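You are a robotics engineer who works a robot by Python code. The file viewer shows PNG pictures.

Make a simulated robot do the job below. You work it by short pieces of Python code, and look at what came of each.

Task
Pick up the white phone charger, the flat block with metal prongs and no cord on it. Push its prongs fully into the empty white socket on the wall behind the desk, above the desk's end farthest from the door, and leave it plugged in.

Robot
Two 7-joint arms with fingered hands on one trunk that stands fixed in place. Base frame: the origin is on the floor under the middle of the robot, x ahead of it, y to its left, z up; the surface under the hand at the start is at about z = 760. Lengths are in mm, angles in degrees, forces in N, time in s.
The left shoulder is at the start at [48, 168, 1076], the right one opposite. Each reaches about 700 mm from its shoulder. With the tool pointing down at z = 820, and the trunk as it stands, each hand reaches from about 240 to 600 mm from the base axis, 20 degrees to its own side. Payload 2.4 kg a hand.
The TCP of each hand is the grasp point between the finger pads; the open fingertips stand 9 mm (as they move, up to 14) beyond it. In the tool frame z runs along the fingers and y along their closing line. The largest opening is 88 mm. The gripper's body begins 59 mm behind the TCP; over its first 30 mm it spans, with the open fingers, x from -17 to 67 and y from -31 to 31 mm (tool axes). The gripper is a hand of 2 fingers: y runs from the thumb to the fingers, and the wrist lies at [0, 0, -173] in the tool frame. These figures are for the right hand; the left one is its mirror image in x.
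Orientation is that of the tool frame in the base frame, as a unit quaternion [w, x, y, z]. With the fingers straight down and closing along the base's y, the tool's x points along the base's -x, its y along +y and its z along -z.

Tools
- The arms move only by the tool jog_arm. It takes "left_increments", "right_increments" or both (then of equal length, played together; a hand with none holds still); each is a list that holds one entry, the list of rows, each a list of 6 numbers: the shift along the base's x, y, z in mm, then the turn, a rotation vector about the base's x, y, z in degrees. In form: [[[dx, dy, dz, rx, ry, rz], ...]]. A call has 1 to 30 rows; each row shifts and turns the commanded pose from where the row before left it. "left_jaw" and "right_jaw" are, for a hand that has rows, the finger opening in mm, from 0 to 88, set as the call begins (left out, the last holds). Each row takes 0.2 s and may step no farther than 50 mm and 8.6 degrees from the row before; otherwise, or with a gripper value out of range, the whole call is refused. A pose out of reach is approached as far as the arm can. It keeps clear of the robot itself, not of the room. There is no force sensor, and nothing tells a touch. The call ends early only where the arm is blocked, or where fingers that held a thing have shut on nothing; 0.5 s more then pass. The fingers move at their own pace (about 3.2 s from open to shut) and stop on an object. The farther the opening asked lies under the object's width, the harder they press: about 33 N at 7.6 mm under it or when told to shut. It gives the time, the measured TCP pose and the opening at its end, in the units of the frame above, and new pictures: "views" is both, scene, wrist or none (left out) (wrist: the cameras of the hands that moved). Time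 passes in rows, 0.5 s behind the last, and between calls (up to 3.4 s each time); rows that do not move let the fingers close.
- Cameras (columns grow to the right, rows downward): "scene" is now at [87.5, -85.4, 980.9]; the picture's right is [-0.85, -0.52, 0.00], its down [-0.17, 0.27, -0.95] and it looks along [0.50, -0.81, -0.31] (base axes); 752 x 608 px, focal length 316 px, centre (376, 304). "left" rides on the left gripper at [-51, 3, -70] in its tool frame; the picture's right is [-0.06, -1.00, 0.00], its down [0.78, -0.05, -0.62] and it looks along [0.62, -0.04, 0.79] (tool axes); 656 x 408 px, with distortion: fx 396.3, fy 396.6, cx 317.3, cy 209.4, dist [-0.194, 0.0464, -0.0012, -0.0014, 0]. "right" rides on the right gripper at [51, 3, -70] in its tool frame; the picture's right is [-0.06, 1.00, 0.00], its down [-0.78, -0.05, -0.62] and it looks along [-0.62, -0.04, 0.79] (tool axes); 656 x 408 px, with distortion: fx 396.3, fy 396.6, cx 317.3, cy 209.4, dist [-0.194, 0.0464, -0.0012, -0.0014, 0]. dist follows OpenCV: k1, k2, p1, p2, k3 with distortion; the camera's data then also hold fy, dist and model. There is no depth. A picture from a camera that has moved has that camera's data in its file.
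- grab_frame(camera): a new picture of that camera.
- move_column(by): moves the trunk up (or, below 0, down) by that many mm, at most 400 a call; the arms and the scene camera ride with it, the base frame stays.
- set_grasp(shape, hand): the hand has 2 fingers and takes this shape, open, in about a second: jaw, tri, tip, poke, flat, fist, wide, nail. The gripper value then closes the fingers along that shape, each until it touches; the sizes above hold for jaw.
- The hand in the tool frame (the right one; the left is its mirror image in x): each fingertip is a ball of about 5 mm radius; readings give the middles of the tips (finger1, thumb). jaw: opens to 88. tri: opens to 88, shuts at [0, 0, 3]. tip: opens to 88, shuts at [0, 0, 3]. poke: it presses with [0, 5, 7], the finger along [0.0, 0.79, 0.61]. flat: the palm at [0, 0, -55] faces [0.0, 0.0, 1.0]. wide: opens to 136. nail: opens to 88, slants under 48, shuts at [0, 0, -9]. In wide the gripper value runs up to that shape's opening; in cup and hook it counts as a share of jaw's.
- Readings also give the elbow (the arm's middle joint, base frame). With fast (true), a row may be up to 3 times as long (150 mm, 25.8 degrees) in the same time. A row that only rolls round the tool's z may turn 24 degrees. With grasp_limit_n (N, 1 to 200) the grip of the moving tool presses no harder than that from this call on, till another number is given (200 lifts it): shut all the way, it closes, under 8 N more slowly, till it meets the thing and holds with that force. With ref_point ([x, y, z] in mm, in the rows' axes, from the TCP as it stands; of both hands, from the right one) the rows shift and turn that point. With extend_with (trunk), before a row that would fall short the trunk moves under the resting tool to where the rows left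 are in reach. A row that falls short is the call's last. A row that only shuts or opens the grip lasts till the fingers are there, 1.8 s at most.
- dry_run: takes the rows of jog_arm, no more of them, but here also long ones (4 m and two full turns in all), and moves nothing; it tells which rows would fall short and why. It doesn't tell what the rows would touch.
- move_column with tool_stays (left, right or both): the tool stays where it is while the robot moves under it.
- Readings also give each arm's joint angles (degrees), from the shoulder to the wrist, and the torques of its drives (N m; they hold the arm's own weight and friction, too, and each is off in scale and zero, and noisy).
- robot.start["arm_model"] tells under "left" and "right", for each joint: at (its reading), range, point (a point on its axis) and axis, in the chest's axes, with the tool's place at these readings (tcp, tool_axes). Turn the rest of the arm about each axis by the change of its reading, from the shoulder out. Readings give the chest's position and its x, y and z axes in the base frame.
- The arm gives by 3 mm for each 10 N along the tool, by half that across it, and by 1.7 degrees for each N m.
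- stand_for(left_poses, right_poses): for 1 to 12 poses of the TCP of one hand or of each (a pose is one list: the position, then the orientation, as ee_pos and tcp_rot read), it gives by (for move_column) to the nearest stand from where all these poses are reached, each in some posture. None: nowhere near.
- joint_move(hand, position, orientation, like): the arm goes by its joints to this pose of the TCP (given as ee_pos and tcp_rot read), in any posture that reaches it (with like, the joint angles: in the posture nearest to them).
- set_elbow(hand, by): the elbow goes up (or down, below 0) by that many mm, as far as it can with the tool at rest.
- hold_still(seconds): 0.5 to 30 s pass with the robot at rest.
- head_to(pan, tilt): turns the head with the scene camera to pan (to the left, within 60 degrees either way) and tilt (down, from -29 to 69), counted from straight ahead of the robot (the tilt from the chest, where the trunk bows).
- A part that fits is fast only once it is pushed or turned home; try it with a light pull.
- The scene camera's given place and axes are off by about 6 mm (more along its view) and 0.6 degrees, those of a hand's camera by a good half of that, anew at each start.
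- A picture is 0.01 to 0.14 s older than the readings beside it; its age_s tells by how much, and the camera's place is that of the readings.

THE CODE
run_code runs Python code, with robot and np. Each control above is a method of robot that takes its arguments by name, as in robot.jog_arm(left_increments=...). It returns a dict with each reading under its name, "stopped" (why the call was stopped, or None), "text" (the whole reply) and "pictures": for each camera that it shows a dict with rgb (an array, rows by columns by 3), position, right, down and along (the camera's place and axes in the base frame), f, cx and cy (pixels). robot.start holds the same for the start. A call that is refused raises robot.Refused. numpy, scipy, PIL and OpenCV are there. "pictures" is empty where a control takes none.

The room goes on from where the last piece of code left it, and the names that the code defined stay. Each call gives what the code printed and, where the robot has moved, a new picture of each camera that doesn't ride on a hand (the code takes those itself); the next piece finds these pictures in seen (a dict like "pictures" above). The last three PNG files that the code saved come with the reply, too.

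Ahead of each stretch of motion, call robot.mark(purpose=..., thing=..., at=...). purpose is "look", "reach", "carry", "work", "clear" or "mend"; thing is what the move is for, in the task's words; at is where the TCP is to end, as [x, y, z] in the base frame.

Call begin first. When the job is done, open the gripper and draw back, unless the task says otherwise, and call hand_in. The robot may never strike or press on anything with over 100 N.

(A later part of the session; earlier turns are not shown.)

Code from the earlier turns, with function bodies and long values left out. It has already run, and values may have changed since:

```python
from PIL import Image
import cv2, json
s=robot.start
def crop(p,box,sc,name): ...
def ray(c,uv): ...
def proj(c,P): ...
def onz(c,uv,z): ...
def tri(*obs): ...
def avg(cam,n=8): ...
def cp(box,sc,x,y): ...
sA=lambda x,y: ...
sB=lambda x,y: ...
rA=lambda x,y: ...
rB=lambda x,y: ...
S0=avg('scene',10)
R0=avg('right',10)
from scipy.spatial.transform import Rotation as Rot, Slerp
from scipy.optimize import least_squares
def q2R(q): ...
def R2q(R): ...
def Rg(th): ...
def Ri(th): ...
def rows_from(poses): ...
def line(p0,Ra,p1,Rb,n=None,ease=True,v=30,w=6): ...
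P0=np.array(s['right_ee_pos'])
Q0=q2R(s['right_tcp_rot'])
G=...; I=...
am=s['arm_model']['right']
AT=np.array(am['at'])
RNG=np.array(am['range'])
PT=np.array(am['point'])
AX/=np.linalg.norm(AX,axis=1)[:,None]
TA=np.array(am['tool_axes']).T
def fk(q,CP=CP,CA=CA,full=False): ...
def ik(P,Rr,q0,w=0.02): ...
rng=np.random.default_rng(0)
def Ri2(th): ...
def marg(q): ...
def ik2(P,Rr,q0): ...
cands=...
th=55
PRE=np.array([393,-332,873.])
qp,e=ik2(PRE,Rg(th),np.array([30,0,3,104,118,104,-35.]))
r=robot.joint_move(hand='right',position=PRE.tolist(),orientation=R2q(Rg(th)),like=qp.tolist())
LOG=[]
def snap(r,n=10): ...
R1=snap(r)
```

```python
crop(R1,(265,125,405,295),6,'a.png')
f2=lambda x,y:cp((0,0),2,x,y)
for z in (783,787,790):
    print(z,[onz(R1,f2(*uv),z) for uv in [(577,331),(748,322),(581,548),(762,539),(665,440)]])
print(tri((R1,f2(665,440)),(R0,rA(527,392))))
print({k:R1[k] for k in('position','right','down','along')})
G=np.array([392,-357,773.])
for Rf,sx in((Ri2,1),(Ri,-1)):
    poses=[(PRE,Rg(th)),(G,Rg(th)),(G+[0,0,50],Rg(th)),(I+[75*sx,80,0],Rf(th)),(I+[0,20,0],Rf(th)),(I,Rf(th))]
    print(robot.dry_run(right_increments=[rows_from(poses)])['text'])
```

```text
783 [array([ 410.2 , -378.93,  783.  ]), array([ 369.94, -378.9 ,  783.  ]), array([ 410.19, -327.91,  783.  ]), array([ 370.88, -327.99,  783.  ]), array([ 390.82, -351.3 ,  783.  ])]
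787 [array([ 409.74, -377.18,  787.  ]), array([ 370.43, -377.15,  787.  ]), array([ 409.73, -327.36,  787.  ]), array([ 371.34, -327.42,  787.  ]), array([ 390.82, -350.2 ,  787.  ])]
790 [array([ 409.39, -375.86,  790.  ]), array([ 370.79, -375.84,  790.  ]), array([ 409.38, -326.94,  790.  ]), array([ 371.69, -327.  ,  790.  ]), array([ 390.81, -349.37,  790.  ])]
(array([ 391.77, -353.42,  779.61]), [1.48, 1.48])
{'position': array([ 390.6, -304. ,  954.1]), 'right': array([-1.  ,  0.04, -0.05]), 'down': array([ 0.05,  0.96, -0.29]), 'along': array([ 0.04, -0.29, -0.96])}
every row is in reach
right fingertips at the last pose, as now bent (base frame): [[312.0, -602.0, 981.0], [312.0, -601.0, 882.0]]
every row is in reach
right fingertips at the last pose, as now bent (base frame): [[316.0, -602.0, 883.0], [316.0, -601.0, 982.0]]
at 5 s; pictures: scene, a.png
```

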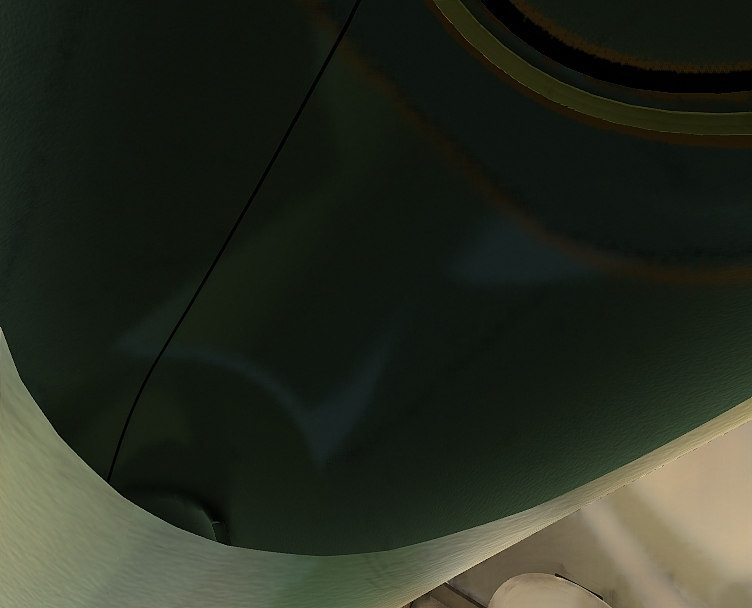

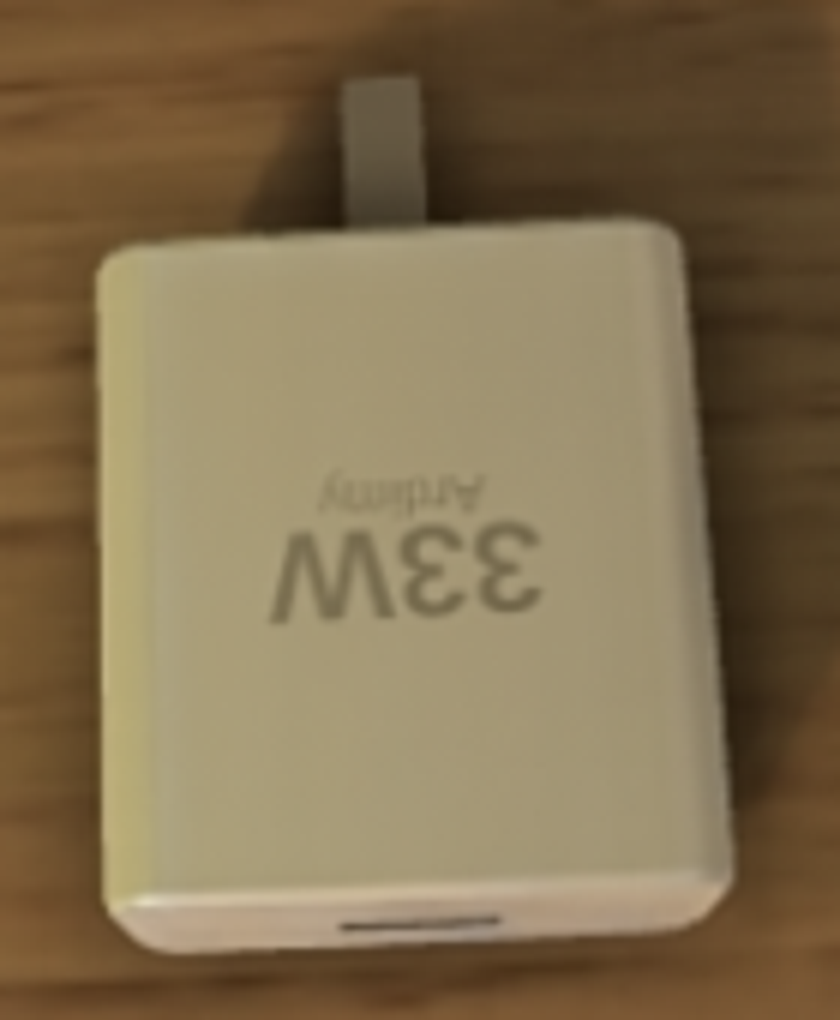

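```python
def t2b(c,p): return c['P']+c['R'].apply(p)
print(proj(R1,t2b(R1,r['right_fingertips']))*2)
CMD=[PRE.copy(),Rg(th)]
def play(poses,jaw=None,**kw):
    rows=rows_from(poses)
    if jaw is not None: kw['right_jaw']=jaw
    r=robot.jog_arm(right_increments=[rows],**kw)
    CMD[0]=np.array(poses[-1][0],float);CMD[1]=poses[-1][1]
    rep(r);return r
def rep(r):
    print('t',r['time'],'stopped',r['stopped'],'pos',r['right_ee_pos'],'err',np.array(r['right_ee_pos'])-CMD[0],(q2R(r['right_tcp_rot'])*CMD[1].inv()).as_rotvec(degrees=True),'open',r['right_opening'],r['right_fingertips'])
    print('   q',r['right_joint angles'],'tau',r['right_joint torques'],'elbow',r['right_elbow'],'chest',r['chest position'])
def go(P,Rr=None,n=None,jaw=None,**kw):
    return play(line(CMD[0],CMD[1],P,CMD[1] if Rr is None else Rr,n=n),jaw,**kw)
r=go([391,-349,812],n=5,jaw=68)
R2=snap(r)
crop(R2,(0,0,656,408),2,'a.png')
print(proj(R2,t2b(R2,r['right_fingertips']))*2)
```

```text
[[1061.75  346.37]
 [ 230.16  401.31]]
t 7.0 stopped None pos [390.0, -348.6, 810.9] err [-1.   0.4 -1.1] [-0.2   0.18 -0.18] open 64.9 [[-0.5, 38.9, 4.2], [-0.2, -38.5, 2.7]]
   q [26.3, -10.8, 18.6, 99.1, -67.3, -87.5, 148.1] tau [6.93, 0.06, -0.98, 4.0, -0.07, 0.19, -0.02] elbow [160.8, -127.5, 833.7] chest [31.4, -0.1, 1077.4]
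diff 4.114781354615017
[[969.96 372.86]
 [300.89 411.58]]
at 7 s; pictures: scene, a.png
```

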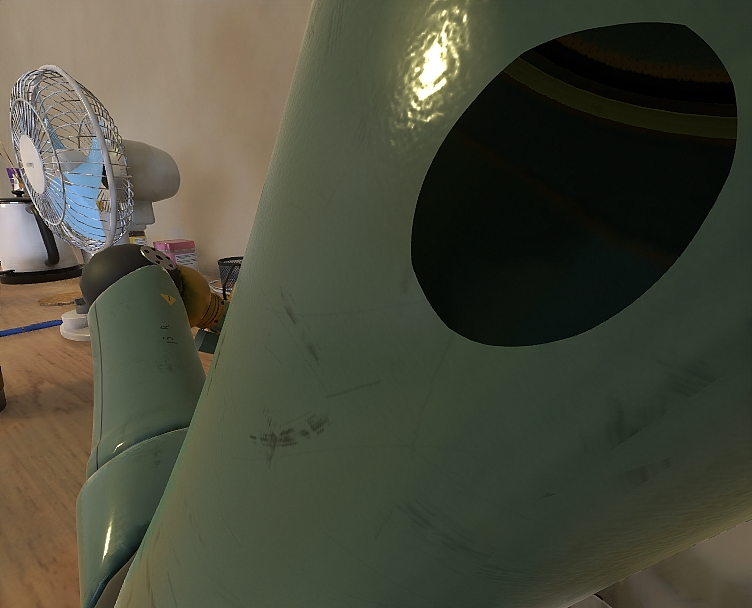

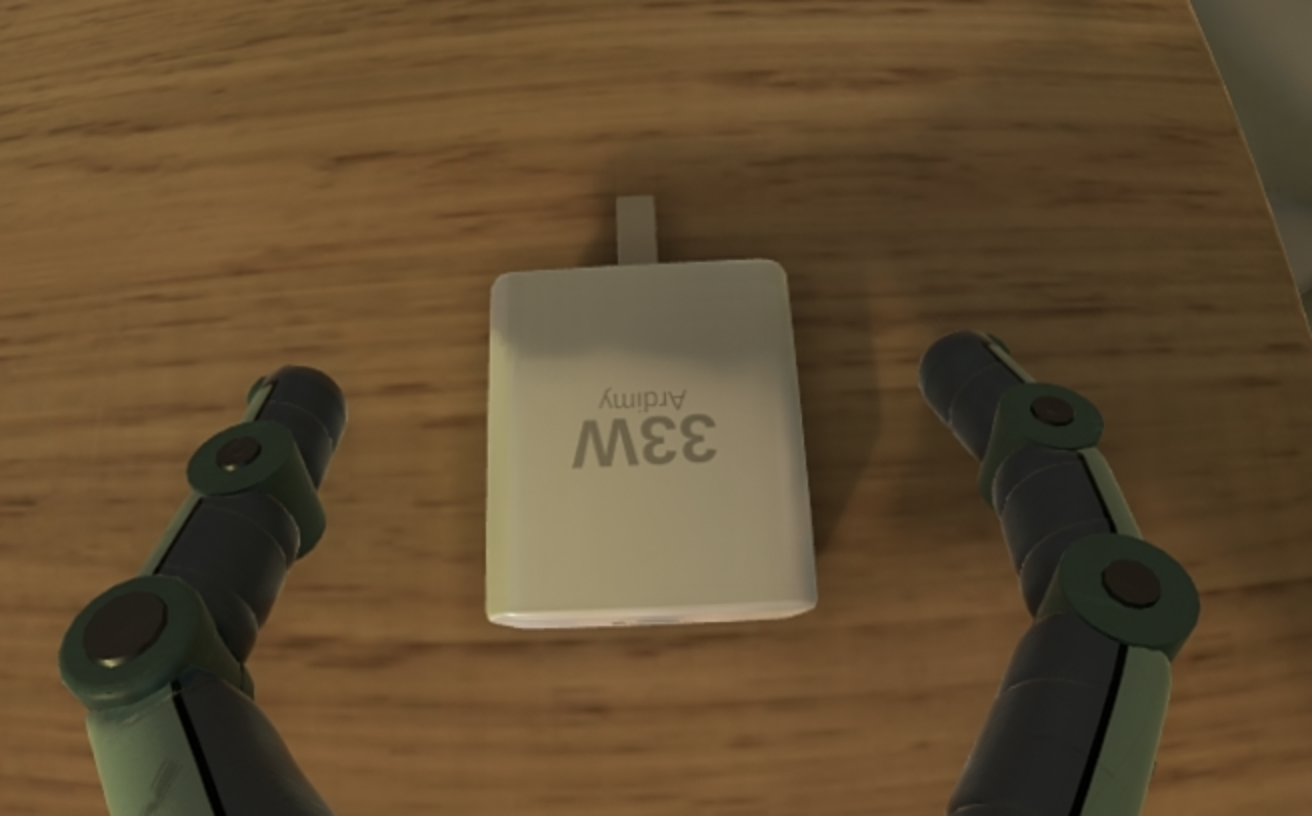

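```python
from scipy.ndimage import map_coordinates, gaussian_filter
def ortho(c,O,U,V,us,vs):
    uu,vv=np.meshgrid(us,vs);P=np.array(O)+uu[...,None]*np.array(U)+vv[...,None]*np.array(V)
    px=proj(c,P.reshape(-1,3)).reshape(uu.shape+(2,)).astype(np.float32)
    return cv2.remap(c['rgb'],px[...,0],px[...,1],cv2.INTER_CUBIC)
def hp(a,s=8):
    g=np.log(a.astype(np.float32).mean(2)+5);return (g-gaussian_filter(g,s)).astype(np.float32)
# desk: find z at which the scale between two ortho views is 1
def shifts(cA,cB,z,pts,h=10,res=0.25):
    out=[]
    for x,y in pts:
        a=hp(ortho(cA,[x,y,z],[1,0,0],[0,1,0],np.arange(-h,h,res),np.arange(-h,h,res)))
        b=hp(ortho(cB,[x,y,z],[1,0,0],[0,1,0],np.arange(-h-5,h+5,res),np.arange(-h-5,h+5,res)))
        m=cv2.matchTemplate(b,a,cv2.TM_CCOEFF_NORMED);m2=cv2.resize(m,None,fx=8,fy=8,interpolation=cv2.INTER_CUBIC)
        j,i=np.unravel_index(m2.argmax(),m2.shape)
        out.append([((i+.5)/8-.5)*res-5,((j+.5)/8-.5)*res-5,m2.max()])
    return np.array(out)
pts=[onz(R2,f2(*uv),760)[:2] for uv in [(200,100),(380,215),(120,220),(780,80),(950,80),(1050,200),(500,80),(480,730),(650,730),(850,730),(1180,420),(80,400)]]
sh=shifts(R2,R1,760,pts)
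for p_,s_ in zip(pts,sh):
    P,e=tri((R2,proj(R2,[*p_,760])[0]),(R1,proj(R1,[p_[0]+s_[0],p_[1]+s_[1],760])[0]))
    print(p_,s_,P,e)
ims=[]
for c in (R0,R1,R2):
    ims.append(ortho(c,[390,-355,787],[-1,0,0],[0,1,0],np.arange(-30,30,.125),np.arange(-45,40,.125)))
Image.fromarray(np.hstack(ims)).save('a.png')
```

```text
[ 488.87 -444.98] [1.64 1.2  0.94] [ 491.52 -446.74  757.11] [0.96, 0.96]
[ 441.03 -408.35] [1.61 1.42 0.95] [ 442.95 -409.58  756.69] [1.04, 1.04]
[ 503.05 -414.64] [1.67 1.42 0.78] [ 506.93 -416.56  755.8 ] [0.97, 0.97]
[ 358.64 -435.28] [1.33 1.33 0.94] [ 360.93 -427.9   768.82] [0.46, 0.46]
[ 321.89 -434.69] [1.17 1.36 0.88] [ 325.79 -428.01  767.92] [0.05, 0.05]
[ 306.77 -404.46] [1.05 1.39 0.96] [ 311.15 -399.54  767.47] [0.31, 0.31]
[ 417.54 -439.87] [1.39 1.36 0.96] [ 417.82 -437.47  762.15] [0.91, 0.91]
[ 418.88 -311.5 ] [1.55 1.77 0.93] [ 422.86 -310.19  743.88] [0.04, 0.04]
[ 391.18 -310.93] [1.36 1.77 0.94] [ 392.25 -309.53  742.76] [0.47, 0.47]
[ 359.04 -309.1 ] [1.14 1.83 0.96] [ 357.85 -307.79  750.33] [0.88, 0.88]
[ 290.07 -357.47] [-5.08 -4.42  0.13] [ 276.79 -364.39  743.25] [2.44, 2.44]
[ 504.2  -372.98] [-5.08  1.61  0.17] [ 490.72 -366.69  775.06] [0.52, 0.52]
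at 7 s; pictures: a.png
```

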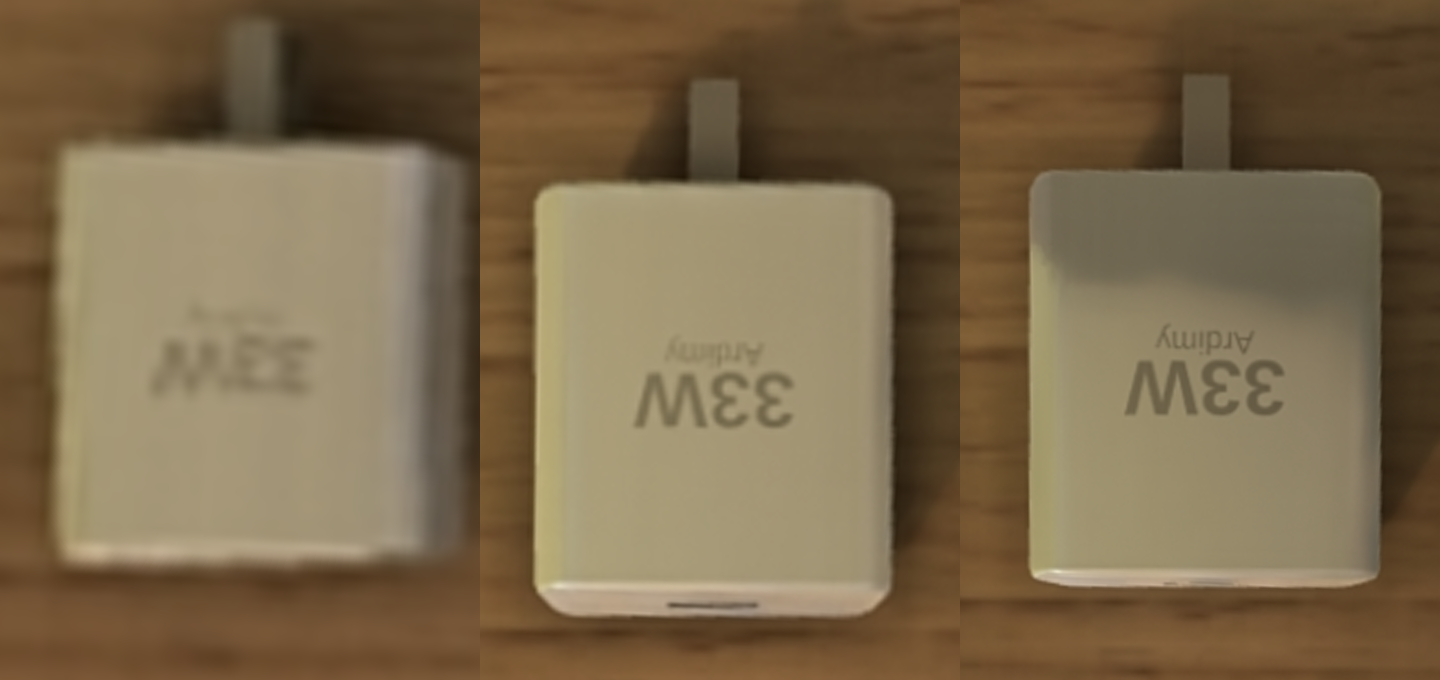

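```python
r=go(CMD[0]+[-0.5,-6.4,-35.0],n=5)
R3=snap(r)
crop(R3,(0,0,656,408),2,'a.png')
ims=[]
for c in (R1,R2,R3):
    ims.append(ortho(c,[390,-355,787],[-1,0,0],[0,1,0],np.arange(-30,30,.125),np.arange(-45,40,.125)))
Image.fromarray(np.hstack(ims)).save('b.png')
print(t2b(R3,r['right_fingertips']))
```

```text
t 8.3 stopped None pos [390.3, -355.0, 777.6] err [-0.2  0.4  0.6] [-0.09  0.14 -0.07] open 67.1 [[-0.5, 38.9, 4.2], [-0.2, -38.5, 2.7]]
   q [24.5, -9.9, 20.0, 93.6, -66.2, -83.4, 153.7] tau [7.83, 0.33, -0.97, 3.39, -0.13, 0.19, 0.04] elbow [157.6, -129.7, 829.4] chest [31.4, -0.1, 1077.5]
diff 5.648870905069344
[[ 351.39 -358.11  774.88]
 [ 428.79 -357.15  775.79]]
at 8 s; pictures: scene, a.png, b.png
```

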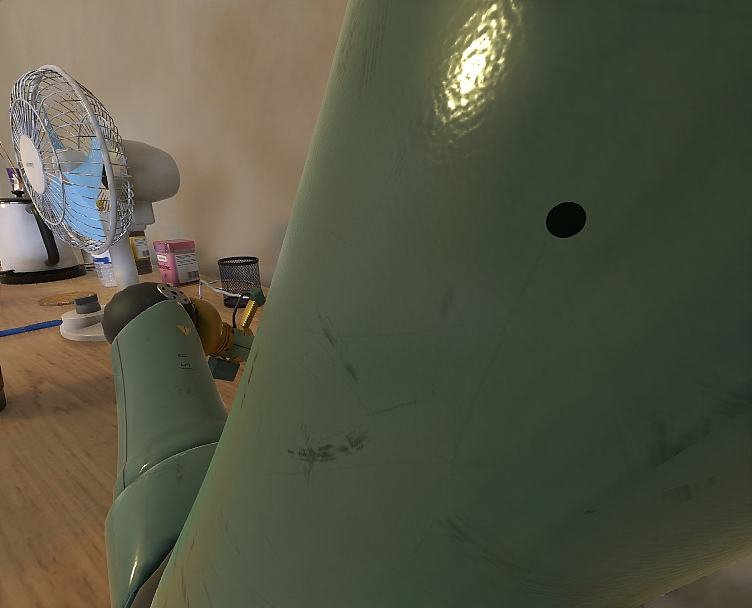

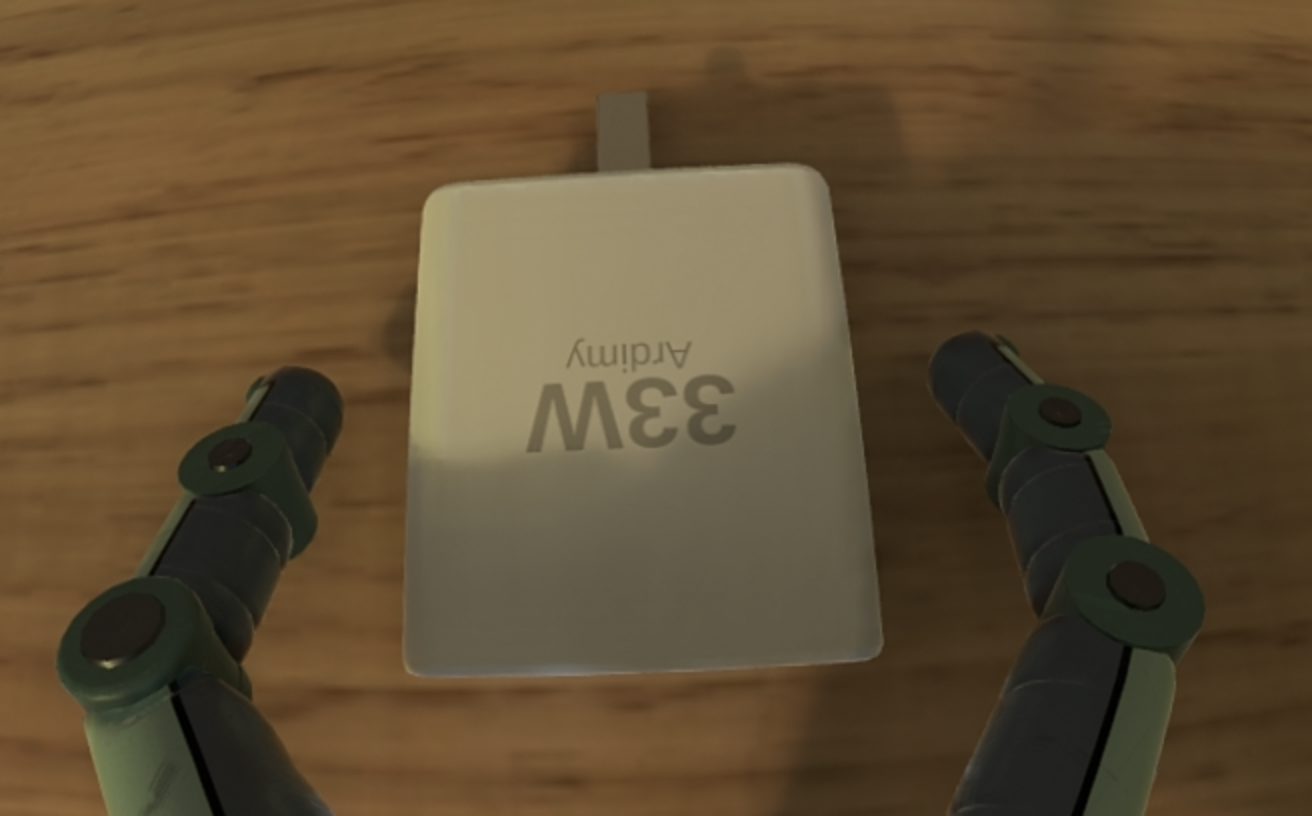

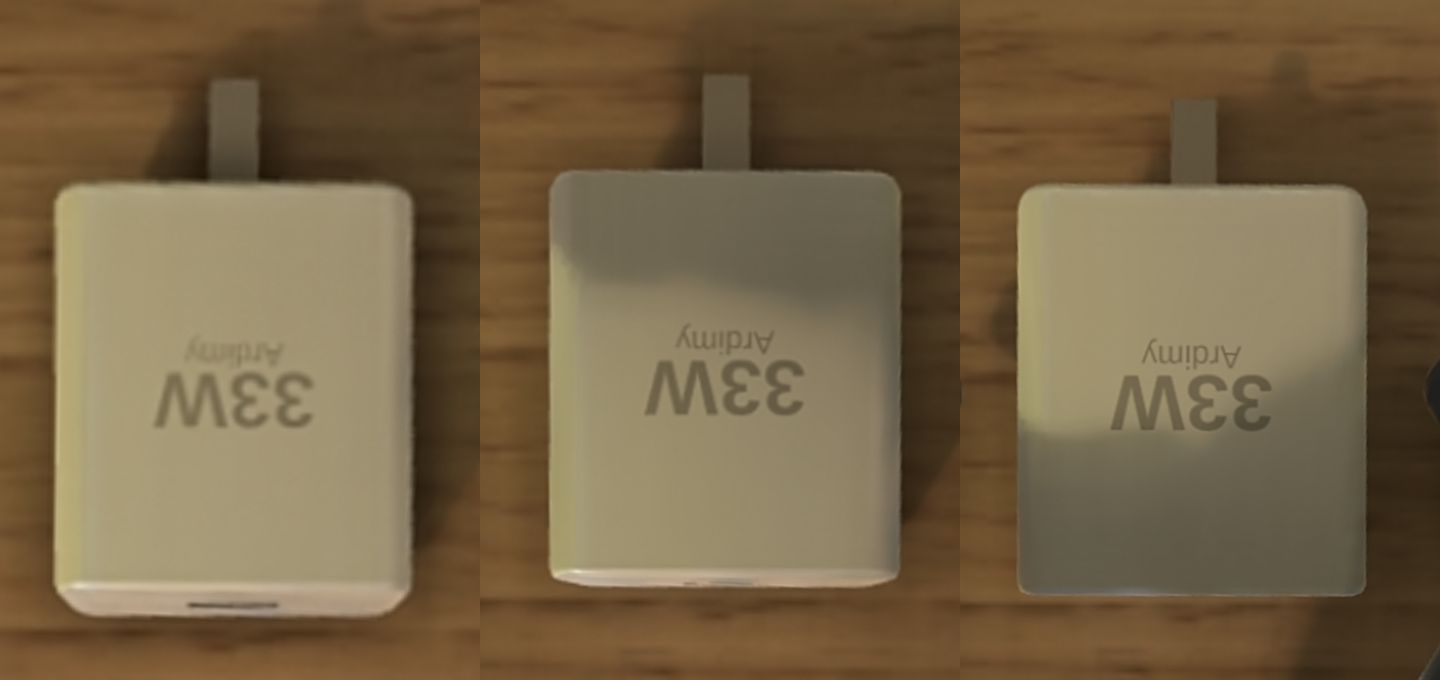

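```python
R1['C']=(PRE.copy(),Rg(th));R2['C']=(np.array([391,-349,812.]),Rg(th));R3['C']=(CMD[0].copy(),Rg(th));R0['C']=(P0,Rot.from_matrix(np.diag([-1.,1,-1])))
def camR(c): return Rot.from_matrix(np.array([c['right'],c['down'],c['along']]).T)
HE_t=np.mean([c['R'].inv().apply(c['position']-c['P']) for c in(R0,R1,R2,R3)],0)
HE_R=Rot.concatenate([c['R'].inv()*camR(c) for c in(R0,R1,R2,R3)]).mean()
print([c['R'].inv().apply(c['position']-c['P']) for c in(R0,R1,R2,R3)],HE_R.as_matrix().T.round(4).tolist())
def withpose(c,pos,Rc):
    d=dict(c);M=Rc.as_matrix();d.update(position=np.array(pos,float),right=M[:,0],down=M[:,1],along=M[:,2]);return d
def mask_desk(c):
    h=cv2.cvtColor(c['rgb'],cv2.COLOR_RGB2HSV)
    m=((h[...,1]>110)&(h[...,0]<22)&(h[...,0]>8)).astype(np.uint8)
    m=cv2.morphologyEx(m,cv2.MORPH_CLOSE,np.ones((3,3),np.uint8));m=cv2.erode(m,np.ones((5,5),np.uint8),borderValue=0)
    d=dict(c);d['rgb']=np.repeat(m[...,None]*255,3,2);return d
def deskmatch(a,b,step,h,res):
    ma,mb=mask_desk(a),mask_desk(b);out=[]
    for x in np.arange(270,600,step):
        for y in np.arange(-520,-270,step):
            g=np.arange(-h-2,h+2,1.)
            if ortho(ma,[x,y,760],[1,0,0],[0,1,0],g,g).min()<200 or ortho(mb,[x,y,760],[1,0,0],[0,1,0],g,g).min()<200: continue
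            s_=shifts(a,b,760,[(x,y)],h,res)[0]
            if s_[2]>0.85 and np.abs(s_[:2]).max()<4.7: out.append(np.r_[proj(a,[x,y,760])[0],proj(b,[x+s_[0],y+s_[1],760])[0]])
    return np.array(out)
M32=deskmatch(R3,R2,11,7,.25);M21=deskmatch(R2,R1,14,8,.25);M31=deskmatch(R3,R1,11,7,.25);M10=deskmatch(R1,R0,22,16,.5)
print(len(M32),len(M21),len(M31),len(M10))
def textmatch(a,b):
    out=[]
    for x in (384.5,391,397.5):
        s_=shifts(a,b,787,[(x,-351)],5,.125)[0];print(s_)
        out.append(np.r_[proj(a,[x,-351,787])[0],proj(b,[x+s_[0],-351+s_[1],787])[0]])
    return np.array(out)
T32=textmatch(R3,R2);T31=textmatch(R3,R1)
KK=np.array([[R1['f'],0,R1['cx']],[0,R1['fy'],R1['cy']],[0,0,1.]])
def und(uv):
    n=cv2.undistortPointsIter(np.array(uv,float).reshape(-1,1,2),KK,np.array(R1['dist'],float),None,None,(3,100,1e-10))[:,0];return np.c_[n,np.ones(len(n))]
def backz(c,uv,z):
    d=camR(c).apply(und(uv));return c['position']+d*((z-c['position'][2])/d[:,2])[:,None]
V=[R0,R1,R2,R3]
def cams(x):
    het=HE_t+x[0:3];heR=HE_R*Rot.from_rotvec(x[3:6],degrees=True);out=[];res=[x[0:3]/2,x[3:6]/.3]
    for i,c in enumerate(V):
        d=x[8+6*i:14+6*i];P=c['C'][0]+d[:3];Rr=Rot.from_rotvec(d[3:],degrees=True)*c['C'][1]
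        out.append(withpose(c,P+Rr.apply(het),Rr*heR))
        res+=[d[:3]/(.5 if i else 5),d[3:]/.15,(P-c['P'])/.6,(Rr*c['R'].inv()).as_rotvec(degrees=True)/.1]
    return out,res
def f(x):
    cs,res=cams(x)
    for M,a,b,z,sg in((M32,3,2,760+x[6],.3),(M21,2,1,760+x[6],.3),(M31,3,1,760+x[6],.3),(M10,1,0,760+x[6],.3),(T32,3,2,787+x[7],.1),(T31,3,1,787+x[7],.1)):
        if len(M): res.append(((proj(cs[b],backz(cs[a],M[:,:2],z))-M[:,2:])/sg).ravel())
    return np.concatenate(res)
sol=least_squares(f,np.zeros(32),loss='soft_l1');x=sol.x
sd=np.sqrt(np.diag(np.linalg.inv(sol.jac.T@sol.jac)))
print('he',x[:6],sd[:6],'z',x[6:8],sd[6:8]);print(x[8:].reshape(4,6));print(np.median(np.abs(sol.fun)),sol.fun[-12:])
CS,_=cams(x);XB=x.copy()
ims=[ortho(c,[390,-355,787+x[7]],[-1,0,0],[0,1,0],np.arange(-30,30,.125),np.arange(-45,40,.125)) for c in CS]
Image.fromarray(np.hstack(ims)).save('b.png')
```

```text
[array([ 51.04,   3.4 , -70.8 ]), array([ 50.97,   2.24, -69.71]), array([ 51.77,   3.84, -67.76]), array([ 50.94,   2.54, -69.57])] [[-0.0633, 0.998, 0.0005], [-0.7839, -0.0494, -0.6189], [-0.6177, -0.0396, 0.7854]]
46 81 59 9
[-1.62 -1.88  0.97]
[-1.68 -1.87  0.96]
[-1.73 -1.84  0.97]
[-0.29 -0.3   0.93]
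[-0.34 -0.3   0.89]
[-0.41 -0.3   0.91]
he [ 0.44  1.3   0.87 -0.03  0.23 -0.01] [1.37 1.46 1.99 0.12 0.12 0.25] z [-0.86  0.38] [2.   2.02]
[[ 0.03  0.07 -0.04  0.01  0.08  0.01]
 [ 0.38 -0.03 -0.02 -0.1   0.1  -0.07]
 [-0.63  0.19 -0.93 -0.1   0.12 -0.06]
 [-0.44  0.13  0.32 -0.05  0.12 -0.07]]
0.20215593655613873 [-0.38  0.46 -0.22  0.11  0.53 -0.82 -0.3  -0.09  0.01 -0.   -0.35  0.12]
at 8 s; pictures: b.png
```

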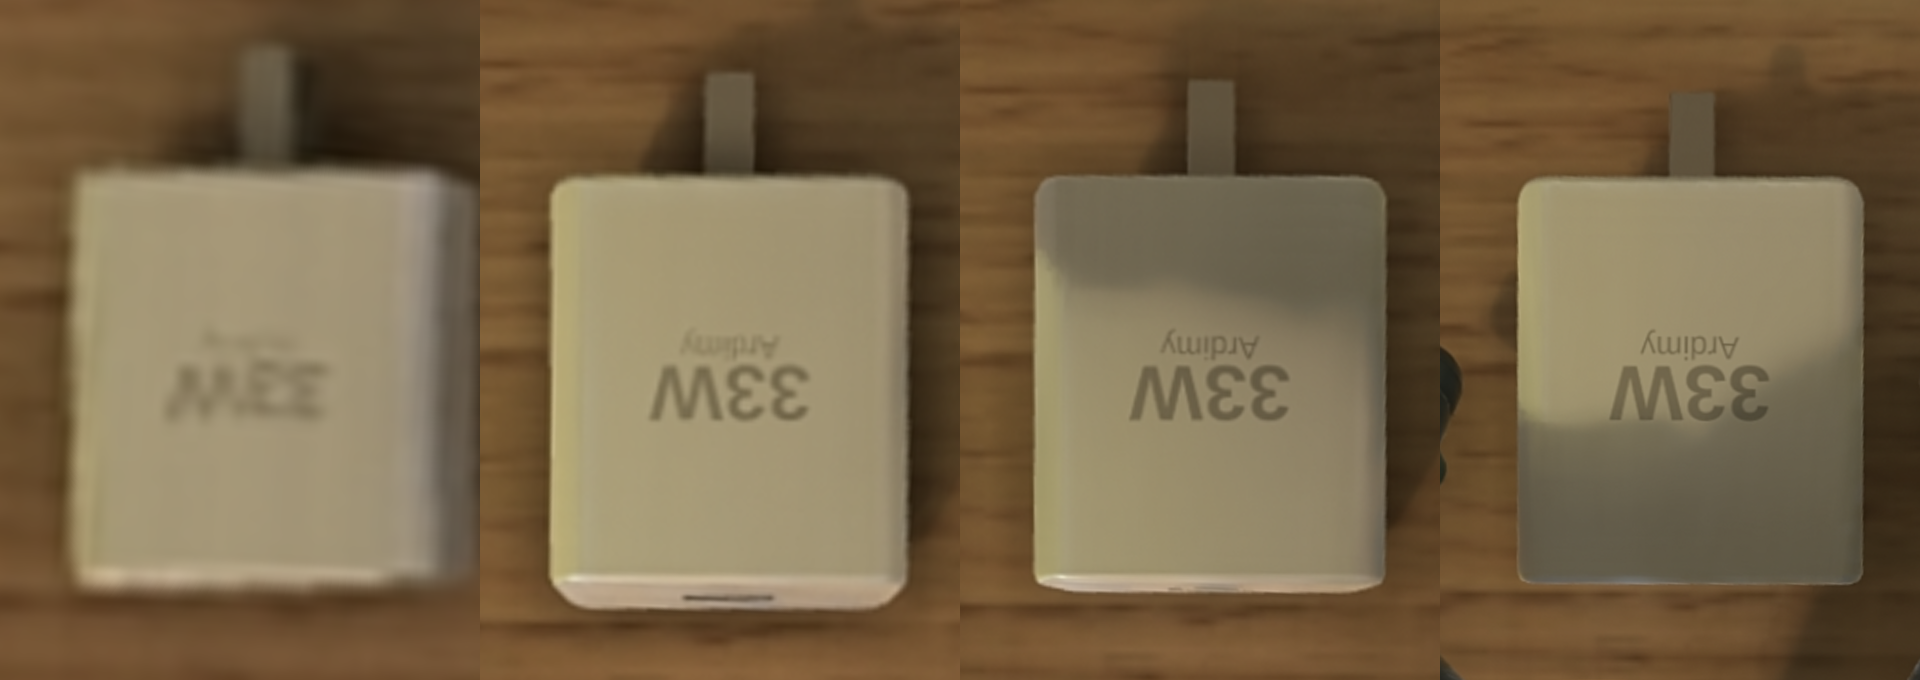

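```python
p_=CMD[0].copy();t_=p_+[0,0,-1.3]
r=play([(p_,CMD[1]),(t_,CMD[1])]+[(t_,CMD[1])]*7,jaw=0)
R4=snap(r);R4['C']=(CMD[0].copy(),CMD[1])
crop(R4,(0,0,656,408),2,'a.png')
a=Image.fromarray(np.hstack([R3['rgb'][35:95,285:345],R4['rgb'][35:95,285:345]]));a.resize((1440,720),Image.BICUBIC).save('b.png')
print(robot.grab_frame(camera='right')['text'])
```

```text
t 10.4 stopped None pos [390.7, -356.3, 775.8] err [ 0.2 -0.9  0.1] [-0.09  0.07 -0.22] open 39.1 [[0.2, 23.5, 2.8], [-0.5, -26.6, 2.7]]
   q [24.4, -9.9, 20.0, 93.6, -66.2, -83.3, 153.9] tau [7.37, -0.02, -1.22, 3.98, -0.18, 0.12, -0.02] elbow [155.3, -131.4, 829.6] chest [31.4, -0.2, 1077.4]
diff 2.154218725091663
taken
at 10 s; pictures: scene, a.png, b.png
```

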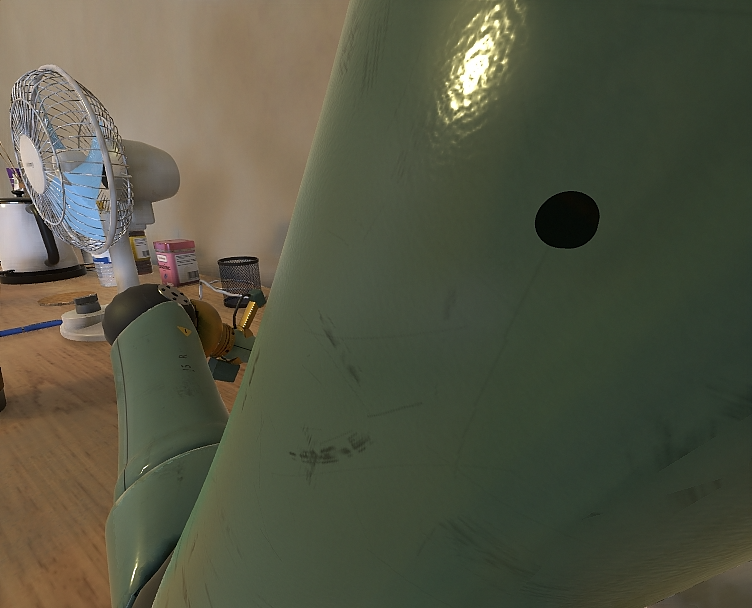

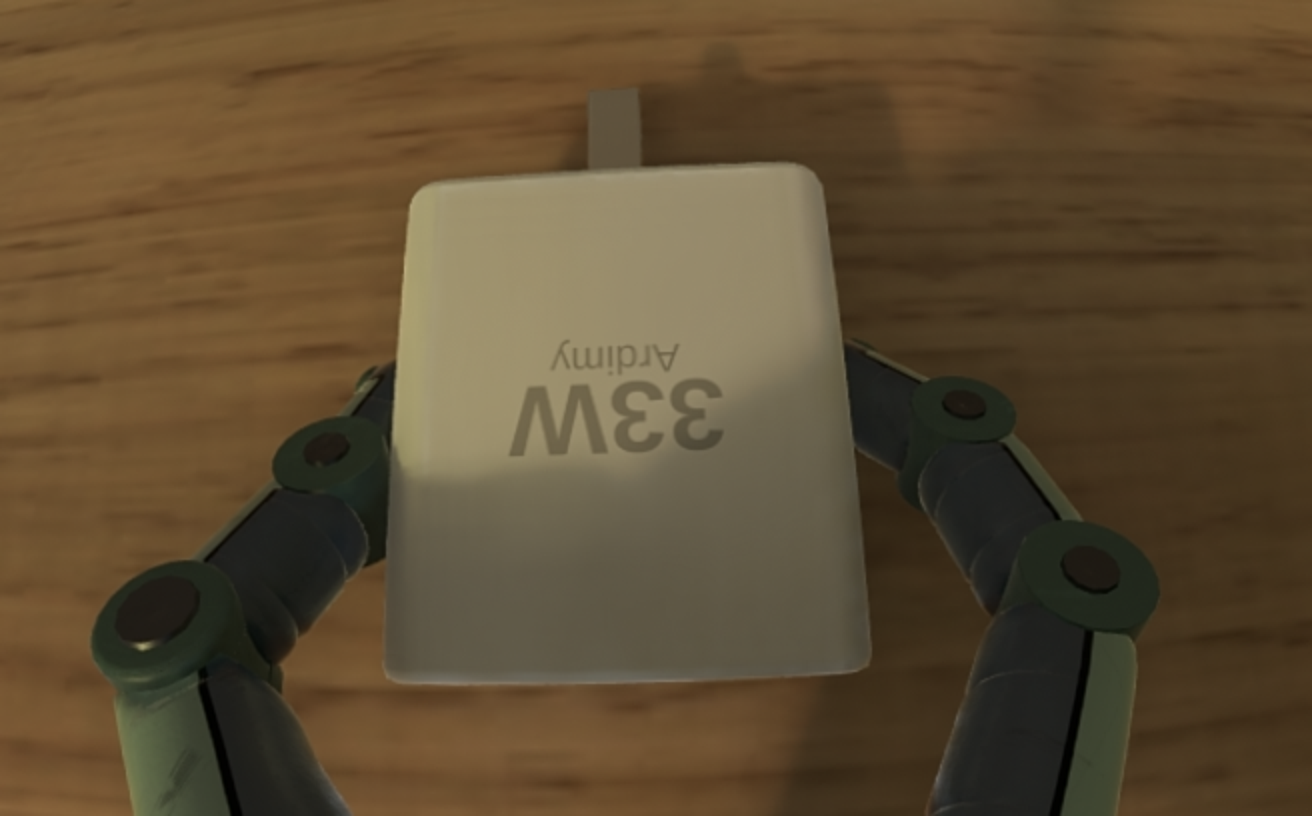

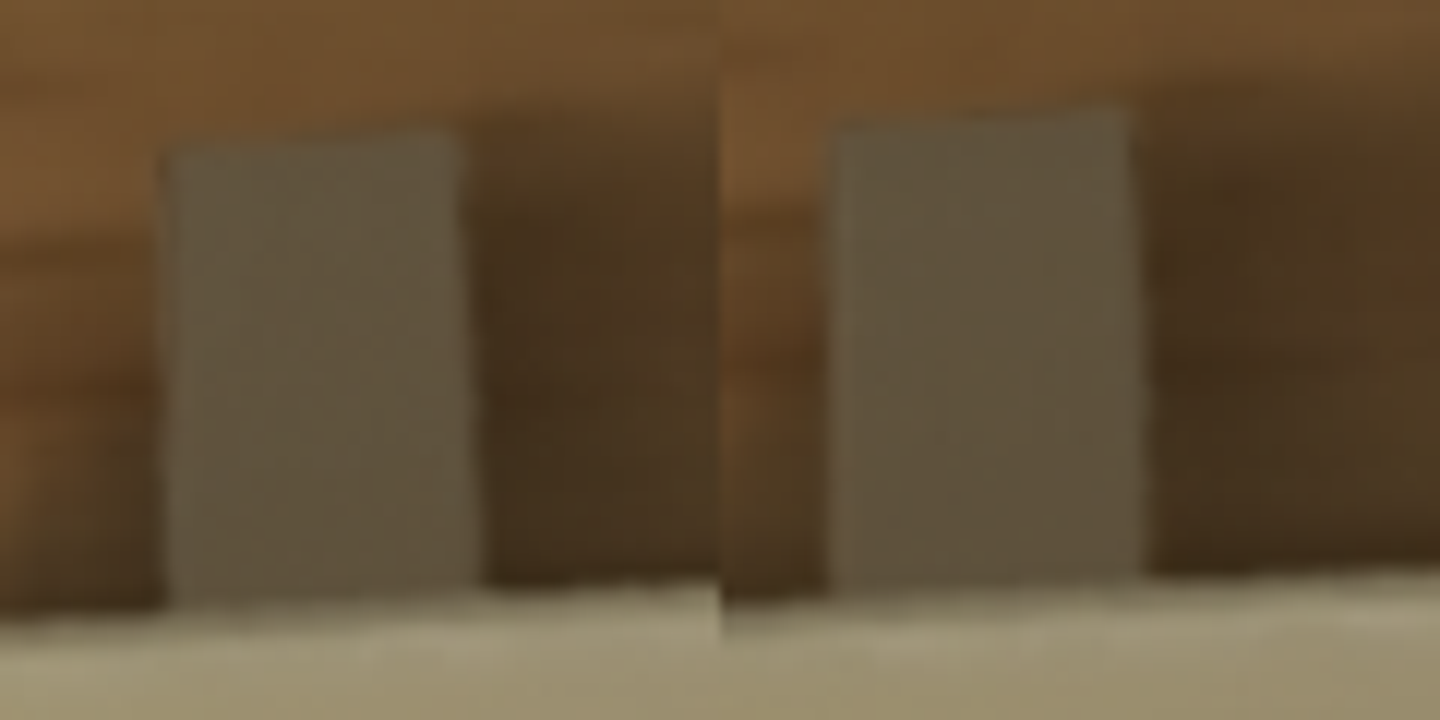

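```python
print('fan base',onz(R0,f2(665,408),765),onz(R0,f2(667,490),770))
# rim of cage: intersect R0 rays and scene rays with planes y=const
for y in (-300,-285,-270):
    def ony(c,uv,y): o,d=ray(c,uv);return o+d*(y-o[1])/d[1]
    print(y,[ony(S0,uv,y).round(0) for uv in [(48,67),(85,105),(108,160),(113,205),(103,248)]],ony(R0,f2(720,557),y).round(0))
print('loop',tri((S0,(332,251)),(R0,f2(240,275))))
for i,c in enumerate(CS): V[i]['ref']=c
zt=787+XB[7]
def edge(c,P,N,half=4,ch=None):
    # subpixel edge along the image normal at model point P (N: 3D outward direction, T taken across)
    a=proj(c,P)[0];n=proj(c,np.array(P)+0.1*np.array(N[0]))[0]-a;t=proj(c,np.array(P)+0.1*np.array(N[1]))[0]-a
    t/=np.linalg.norm(t);m=np.array([t[1],-t[0]]);m*=np.sign(m@n)
    ss=np.arange(-half,half+.01,.1);pr=0
    img=c['rgb'].astype(np.float32)
    for k in(-2,-1,0,1,2):
        q=(a+ss[:,None]*m+k*t).astype(np.float32)
        pr=pr+cv2.remap(img,q[None,:,0],q[None,:,1],cv2.INTER_CUBIC)[0]/5
    g=gaussian_filter(pr,(6,0),order=(1,0),mode='nearest')
    g=np.linalg.norm(g,axis=1) if ch is None else np.abs(g@np.array(ch))
    i=g.argmax();return a+ss[i]*m,m,g[i]*10
# prong tip edge in each view
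for c in CS:
    o=[]
    for xx in (388,389,390):
        uv,m,g=edge(c,[xx,-394.6,zt-7.3],([0,-1,0],[1,0,0]),ch=[-.4,0,1]);o.append(uv)
    uv=np.mean(o,0);A=onz(c,uv,zt);sl=(A[1]-c['position'][1])/(c['position'][2]-zt)
    w=[onz(c,edge(c,[388.7+3.2*sg,-391,zt-7],([sg,0,0],[0,1,0]),ch=[-.4,0,1])[0],zt-6.9)[0] for sg in(1,-1)]
    fr=onz(c,edge(c,[400,-378,zt],([0,-1,0],[1,0,0]))[0],zt)[1]
    ws=[onz(c,edge(c,[388.7+21.8*sg,-350,zt],([sg,0,0],[0,1,0]))[0],zt)[0] for sg in(1,-1)]
    print(A,round(sl,3),'tip y if 6.9:',round(A[1]+6.9*sl,2),'w',np.array(w),round(w[0]-w[1],2),'front',round(fr,2),'sides',np.array(ws),round(ws[0]-ws[1],2),c['position'])
```

```text
fan base [ 664.19 -339.95  765.  ] [ 759.99 -341.89  770.  ]
-300 [array([ 780., -300., 1164.]), array([ 687., -300., 1103.]), array([ 657., -300., 1033.]), array([ 677., -300.,  973.]), array([ 756., -300.,  903.])] [ 731. -300.  885.]
-285 [array([ 732., -285., 1151.]), array([ 645., -285., 1095.]), array([ 618., -285., 1029.]), array([ 636., -285.,  973.]), array([ 709., -285.,  909.])] [ 922. -285.  715.]
-270 [array([ 683., -270., 1138.]), array([ 604., -270., 1086.]), array([ 578., -270., 1026.]), array([ 594., -270.,  974.]), array([ 662., -270.,  914.])] [1113. -270.  545.]
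loop (array([ 467.42, -592.46,  885.27]), [28.82, 28.82])
[ 386.92 -394.12  787.38] -0.104 tip y if 6.9: -394.83 w [391.87 385.47] 6.4 front -378.55 sides [410.79 365.83] 44.96 [ 232.7  -338.05 1325.73]
[ 389.01 -390.97  787.38] -0.512 tip y if 6.9: -394.5 w [392.04 385.65] 6.4 front -378.0 sides [411.16 366.55] 44.61 [ 389.25 -305.31  954.57]
[ 388.82 -390.03  787.38] -0.645 tip y if 6.9: -394.48 w [391.96 385.66] 6.3 front -378.03 sides [410.73 366.82] 43.91 [ 386.26 -322.08  892.66]
[ 388.72 -388.42  787.38] -0.836 tip y if 6.9: -394.19 w [391.97 385.77] 6.2 front -377.92 sides [410.36 367.15] 43.2 [ 385.96 -328.61  858.93]
at 10 s; pictures: none, as the robot has not moved
```

```python
def bez(pts,t):
    pts=[np.array(p_,float) for p_ in pts]
    while len(pts)>1: pts=[a*(1-t)+b*t for a,b in zip(pts[:-1],pts[1:])]
    return pts[0]
sm=lambda t:(lambda u:3*u*u-2*u**3)(np.clip(t,0,1))
W1=np.array([385,-525,888.]);n=22
poses=[]
for t in np.linspace(0,1,n+1):
    a=0.35*t+0.65*sm(t)
    poses.append((bez([CMD[0],CMD[0]+[0,0,80],[392,-450,875],W1],a),Rot.from_euler('y',90*sm((t-.18)/.82),degrees=True)*Rg(th)))
rows=np.array(rows_from(poses));print(np.linalg.norm(rows[:,:3],axis=1).max(),np.linalg.norm(rows[:,3:],axis=1).max())
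d=robot.dry_run(right_increments=[rows.tolist()]);print(d['text'])
if 'every row' in d['text']:
    robot.mark(purpose='carry',thing='white phone charger',at=[314,-575,932])
    r=play(poses)
    R5=snap(r);R5['C']=(CMD[0].copy(),CMD[1])
    crop(R5,(0,0,656,408),2,'a.png')
```

```text
13.692959138266374 7.454513710538579
every row is in reach
right fingertips at the last pose, as now bent (base frame): [[383.0, -528.0, 912.0], [383.0, -528.0, 862.0]]
t 15.4 stopped None pos [387.2, -527.0, 888.5] err [ 2.2 -2.   0.5] [ 0.08 -0.02  0.1 ] open 39.1 [[-0.3, 22.7, 1.9], [0.5, -26.2, 3.3]]
   q [60.1, 22.3, 13.5, 25.5, -86.8, -98.8, 97.9] tau [11.19, 3.73, -0.08, 4.17, -0.23, -0.1, 0.0] elbow [260.5, -275.0, 953.0] chest [31.1, -1.5, 1077.7]
diff 1.3088110752431055
at 15 s; pictures: scene, a.png
```

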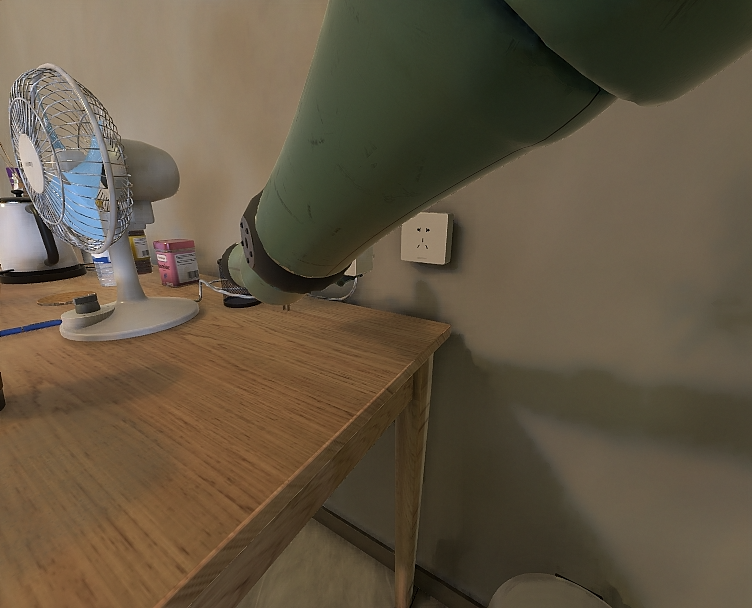

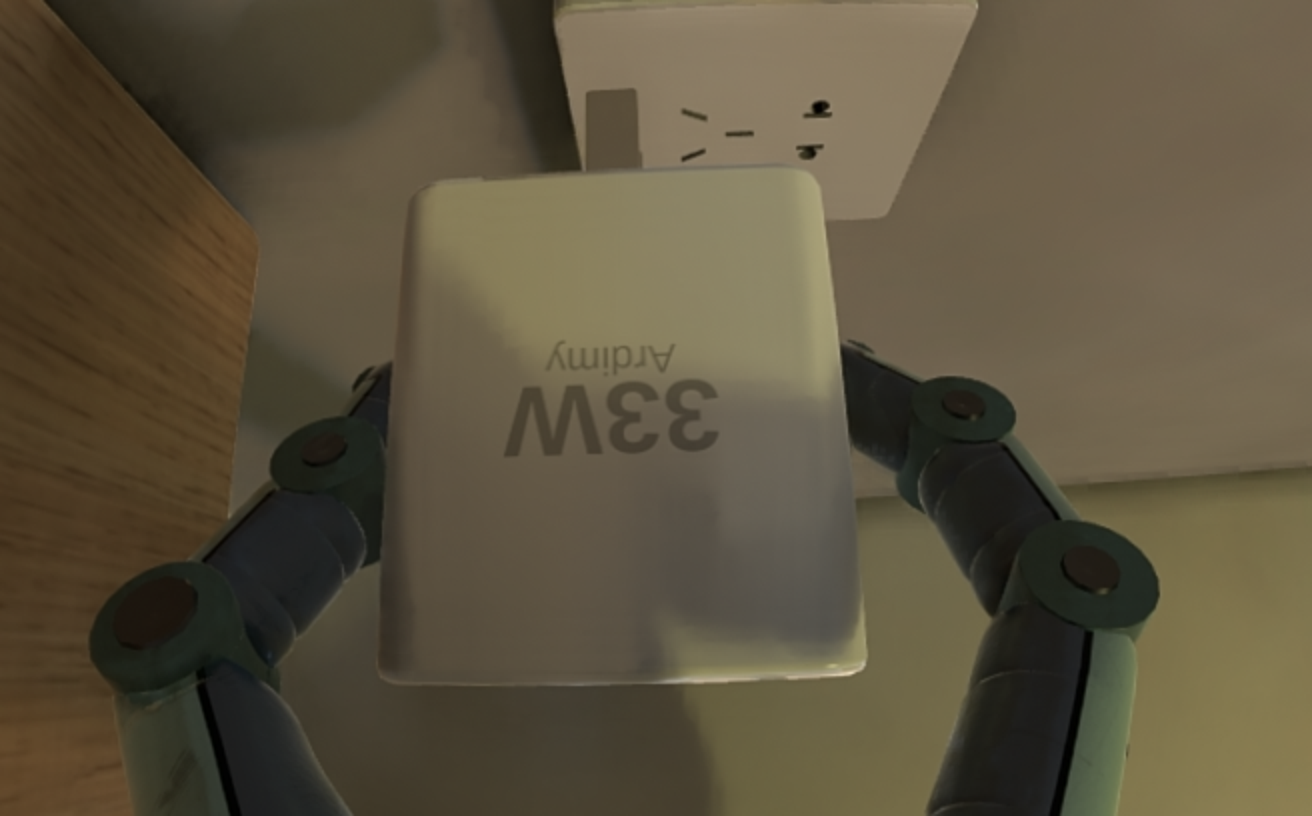

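```python
def ony(c,uv,y): o,d=ray(c,uv);return o+d*(y-o[1])/d[1]
def refcam(c):
    # mean of the two pose readings, with the refined mount
    R2_=camR(c)*HE_R.inv();P2=c['position']-R2_.apply(HE_t)
    P=(c['P']+P2)/2;Rr=Rot.concatenate([c['R'],R2_]).mean()
    print('readings',c['P'],P2,(R2_*c['R'].inv()).as_rotvec(degrees=True))
    return withpose(c,P+Rr.apply(HE_t+XB[:3]),Rr*HE_R*Rot.from_rotvec(XB[3:6],degrees=True))
c5=refcam(R5);R5['ref']=c5
print('earth',tri((c5,f2(739.5,133)),(CS[0],rB(517,343))))
print('slot+x',tri((c5,f2(809.5,146.5)),(CS[0],rB(464,428))))
print('slot-x',tri((c5,f2(817.5,115.5)),(CS[0],rB(431,336))))
crop(R5,(270,0,500,115),6,'a.png')
g=np.arange(-55,55,.125)
Image.fromarray(np.hstack([ortho(c,[312,-620,917],[-1,0,0],[0,0,-1],g,g) for c in (CS[0],c5)])).save('b.png')
```

```text
readings [ 387.2 -527.   888.5] [ 385.86 -526.32  886.69] [ 0.08  0.08 -0.05]
earth (array([ 309.69, -617.91,  913.09]), [0.7, 0.7])
slot+x (array([ 313.53, -614.29,  931.1 ]), [2.98, 2.98])
slot-x (array([ 306.  , -621.45,  931.13]), [4.32, 4.32])
at 15 s; pictures: a.png, b.png
```

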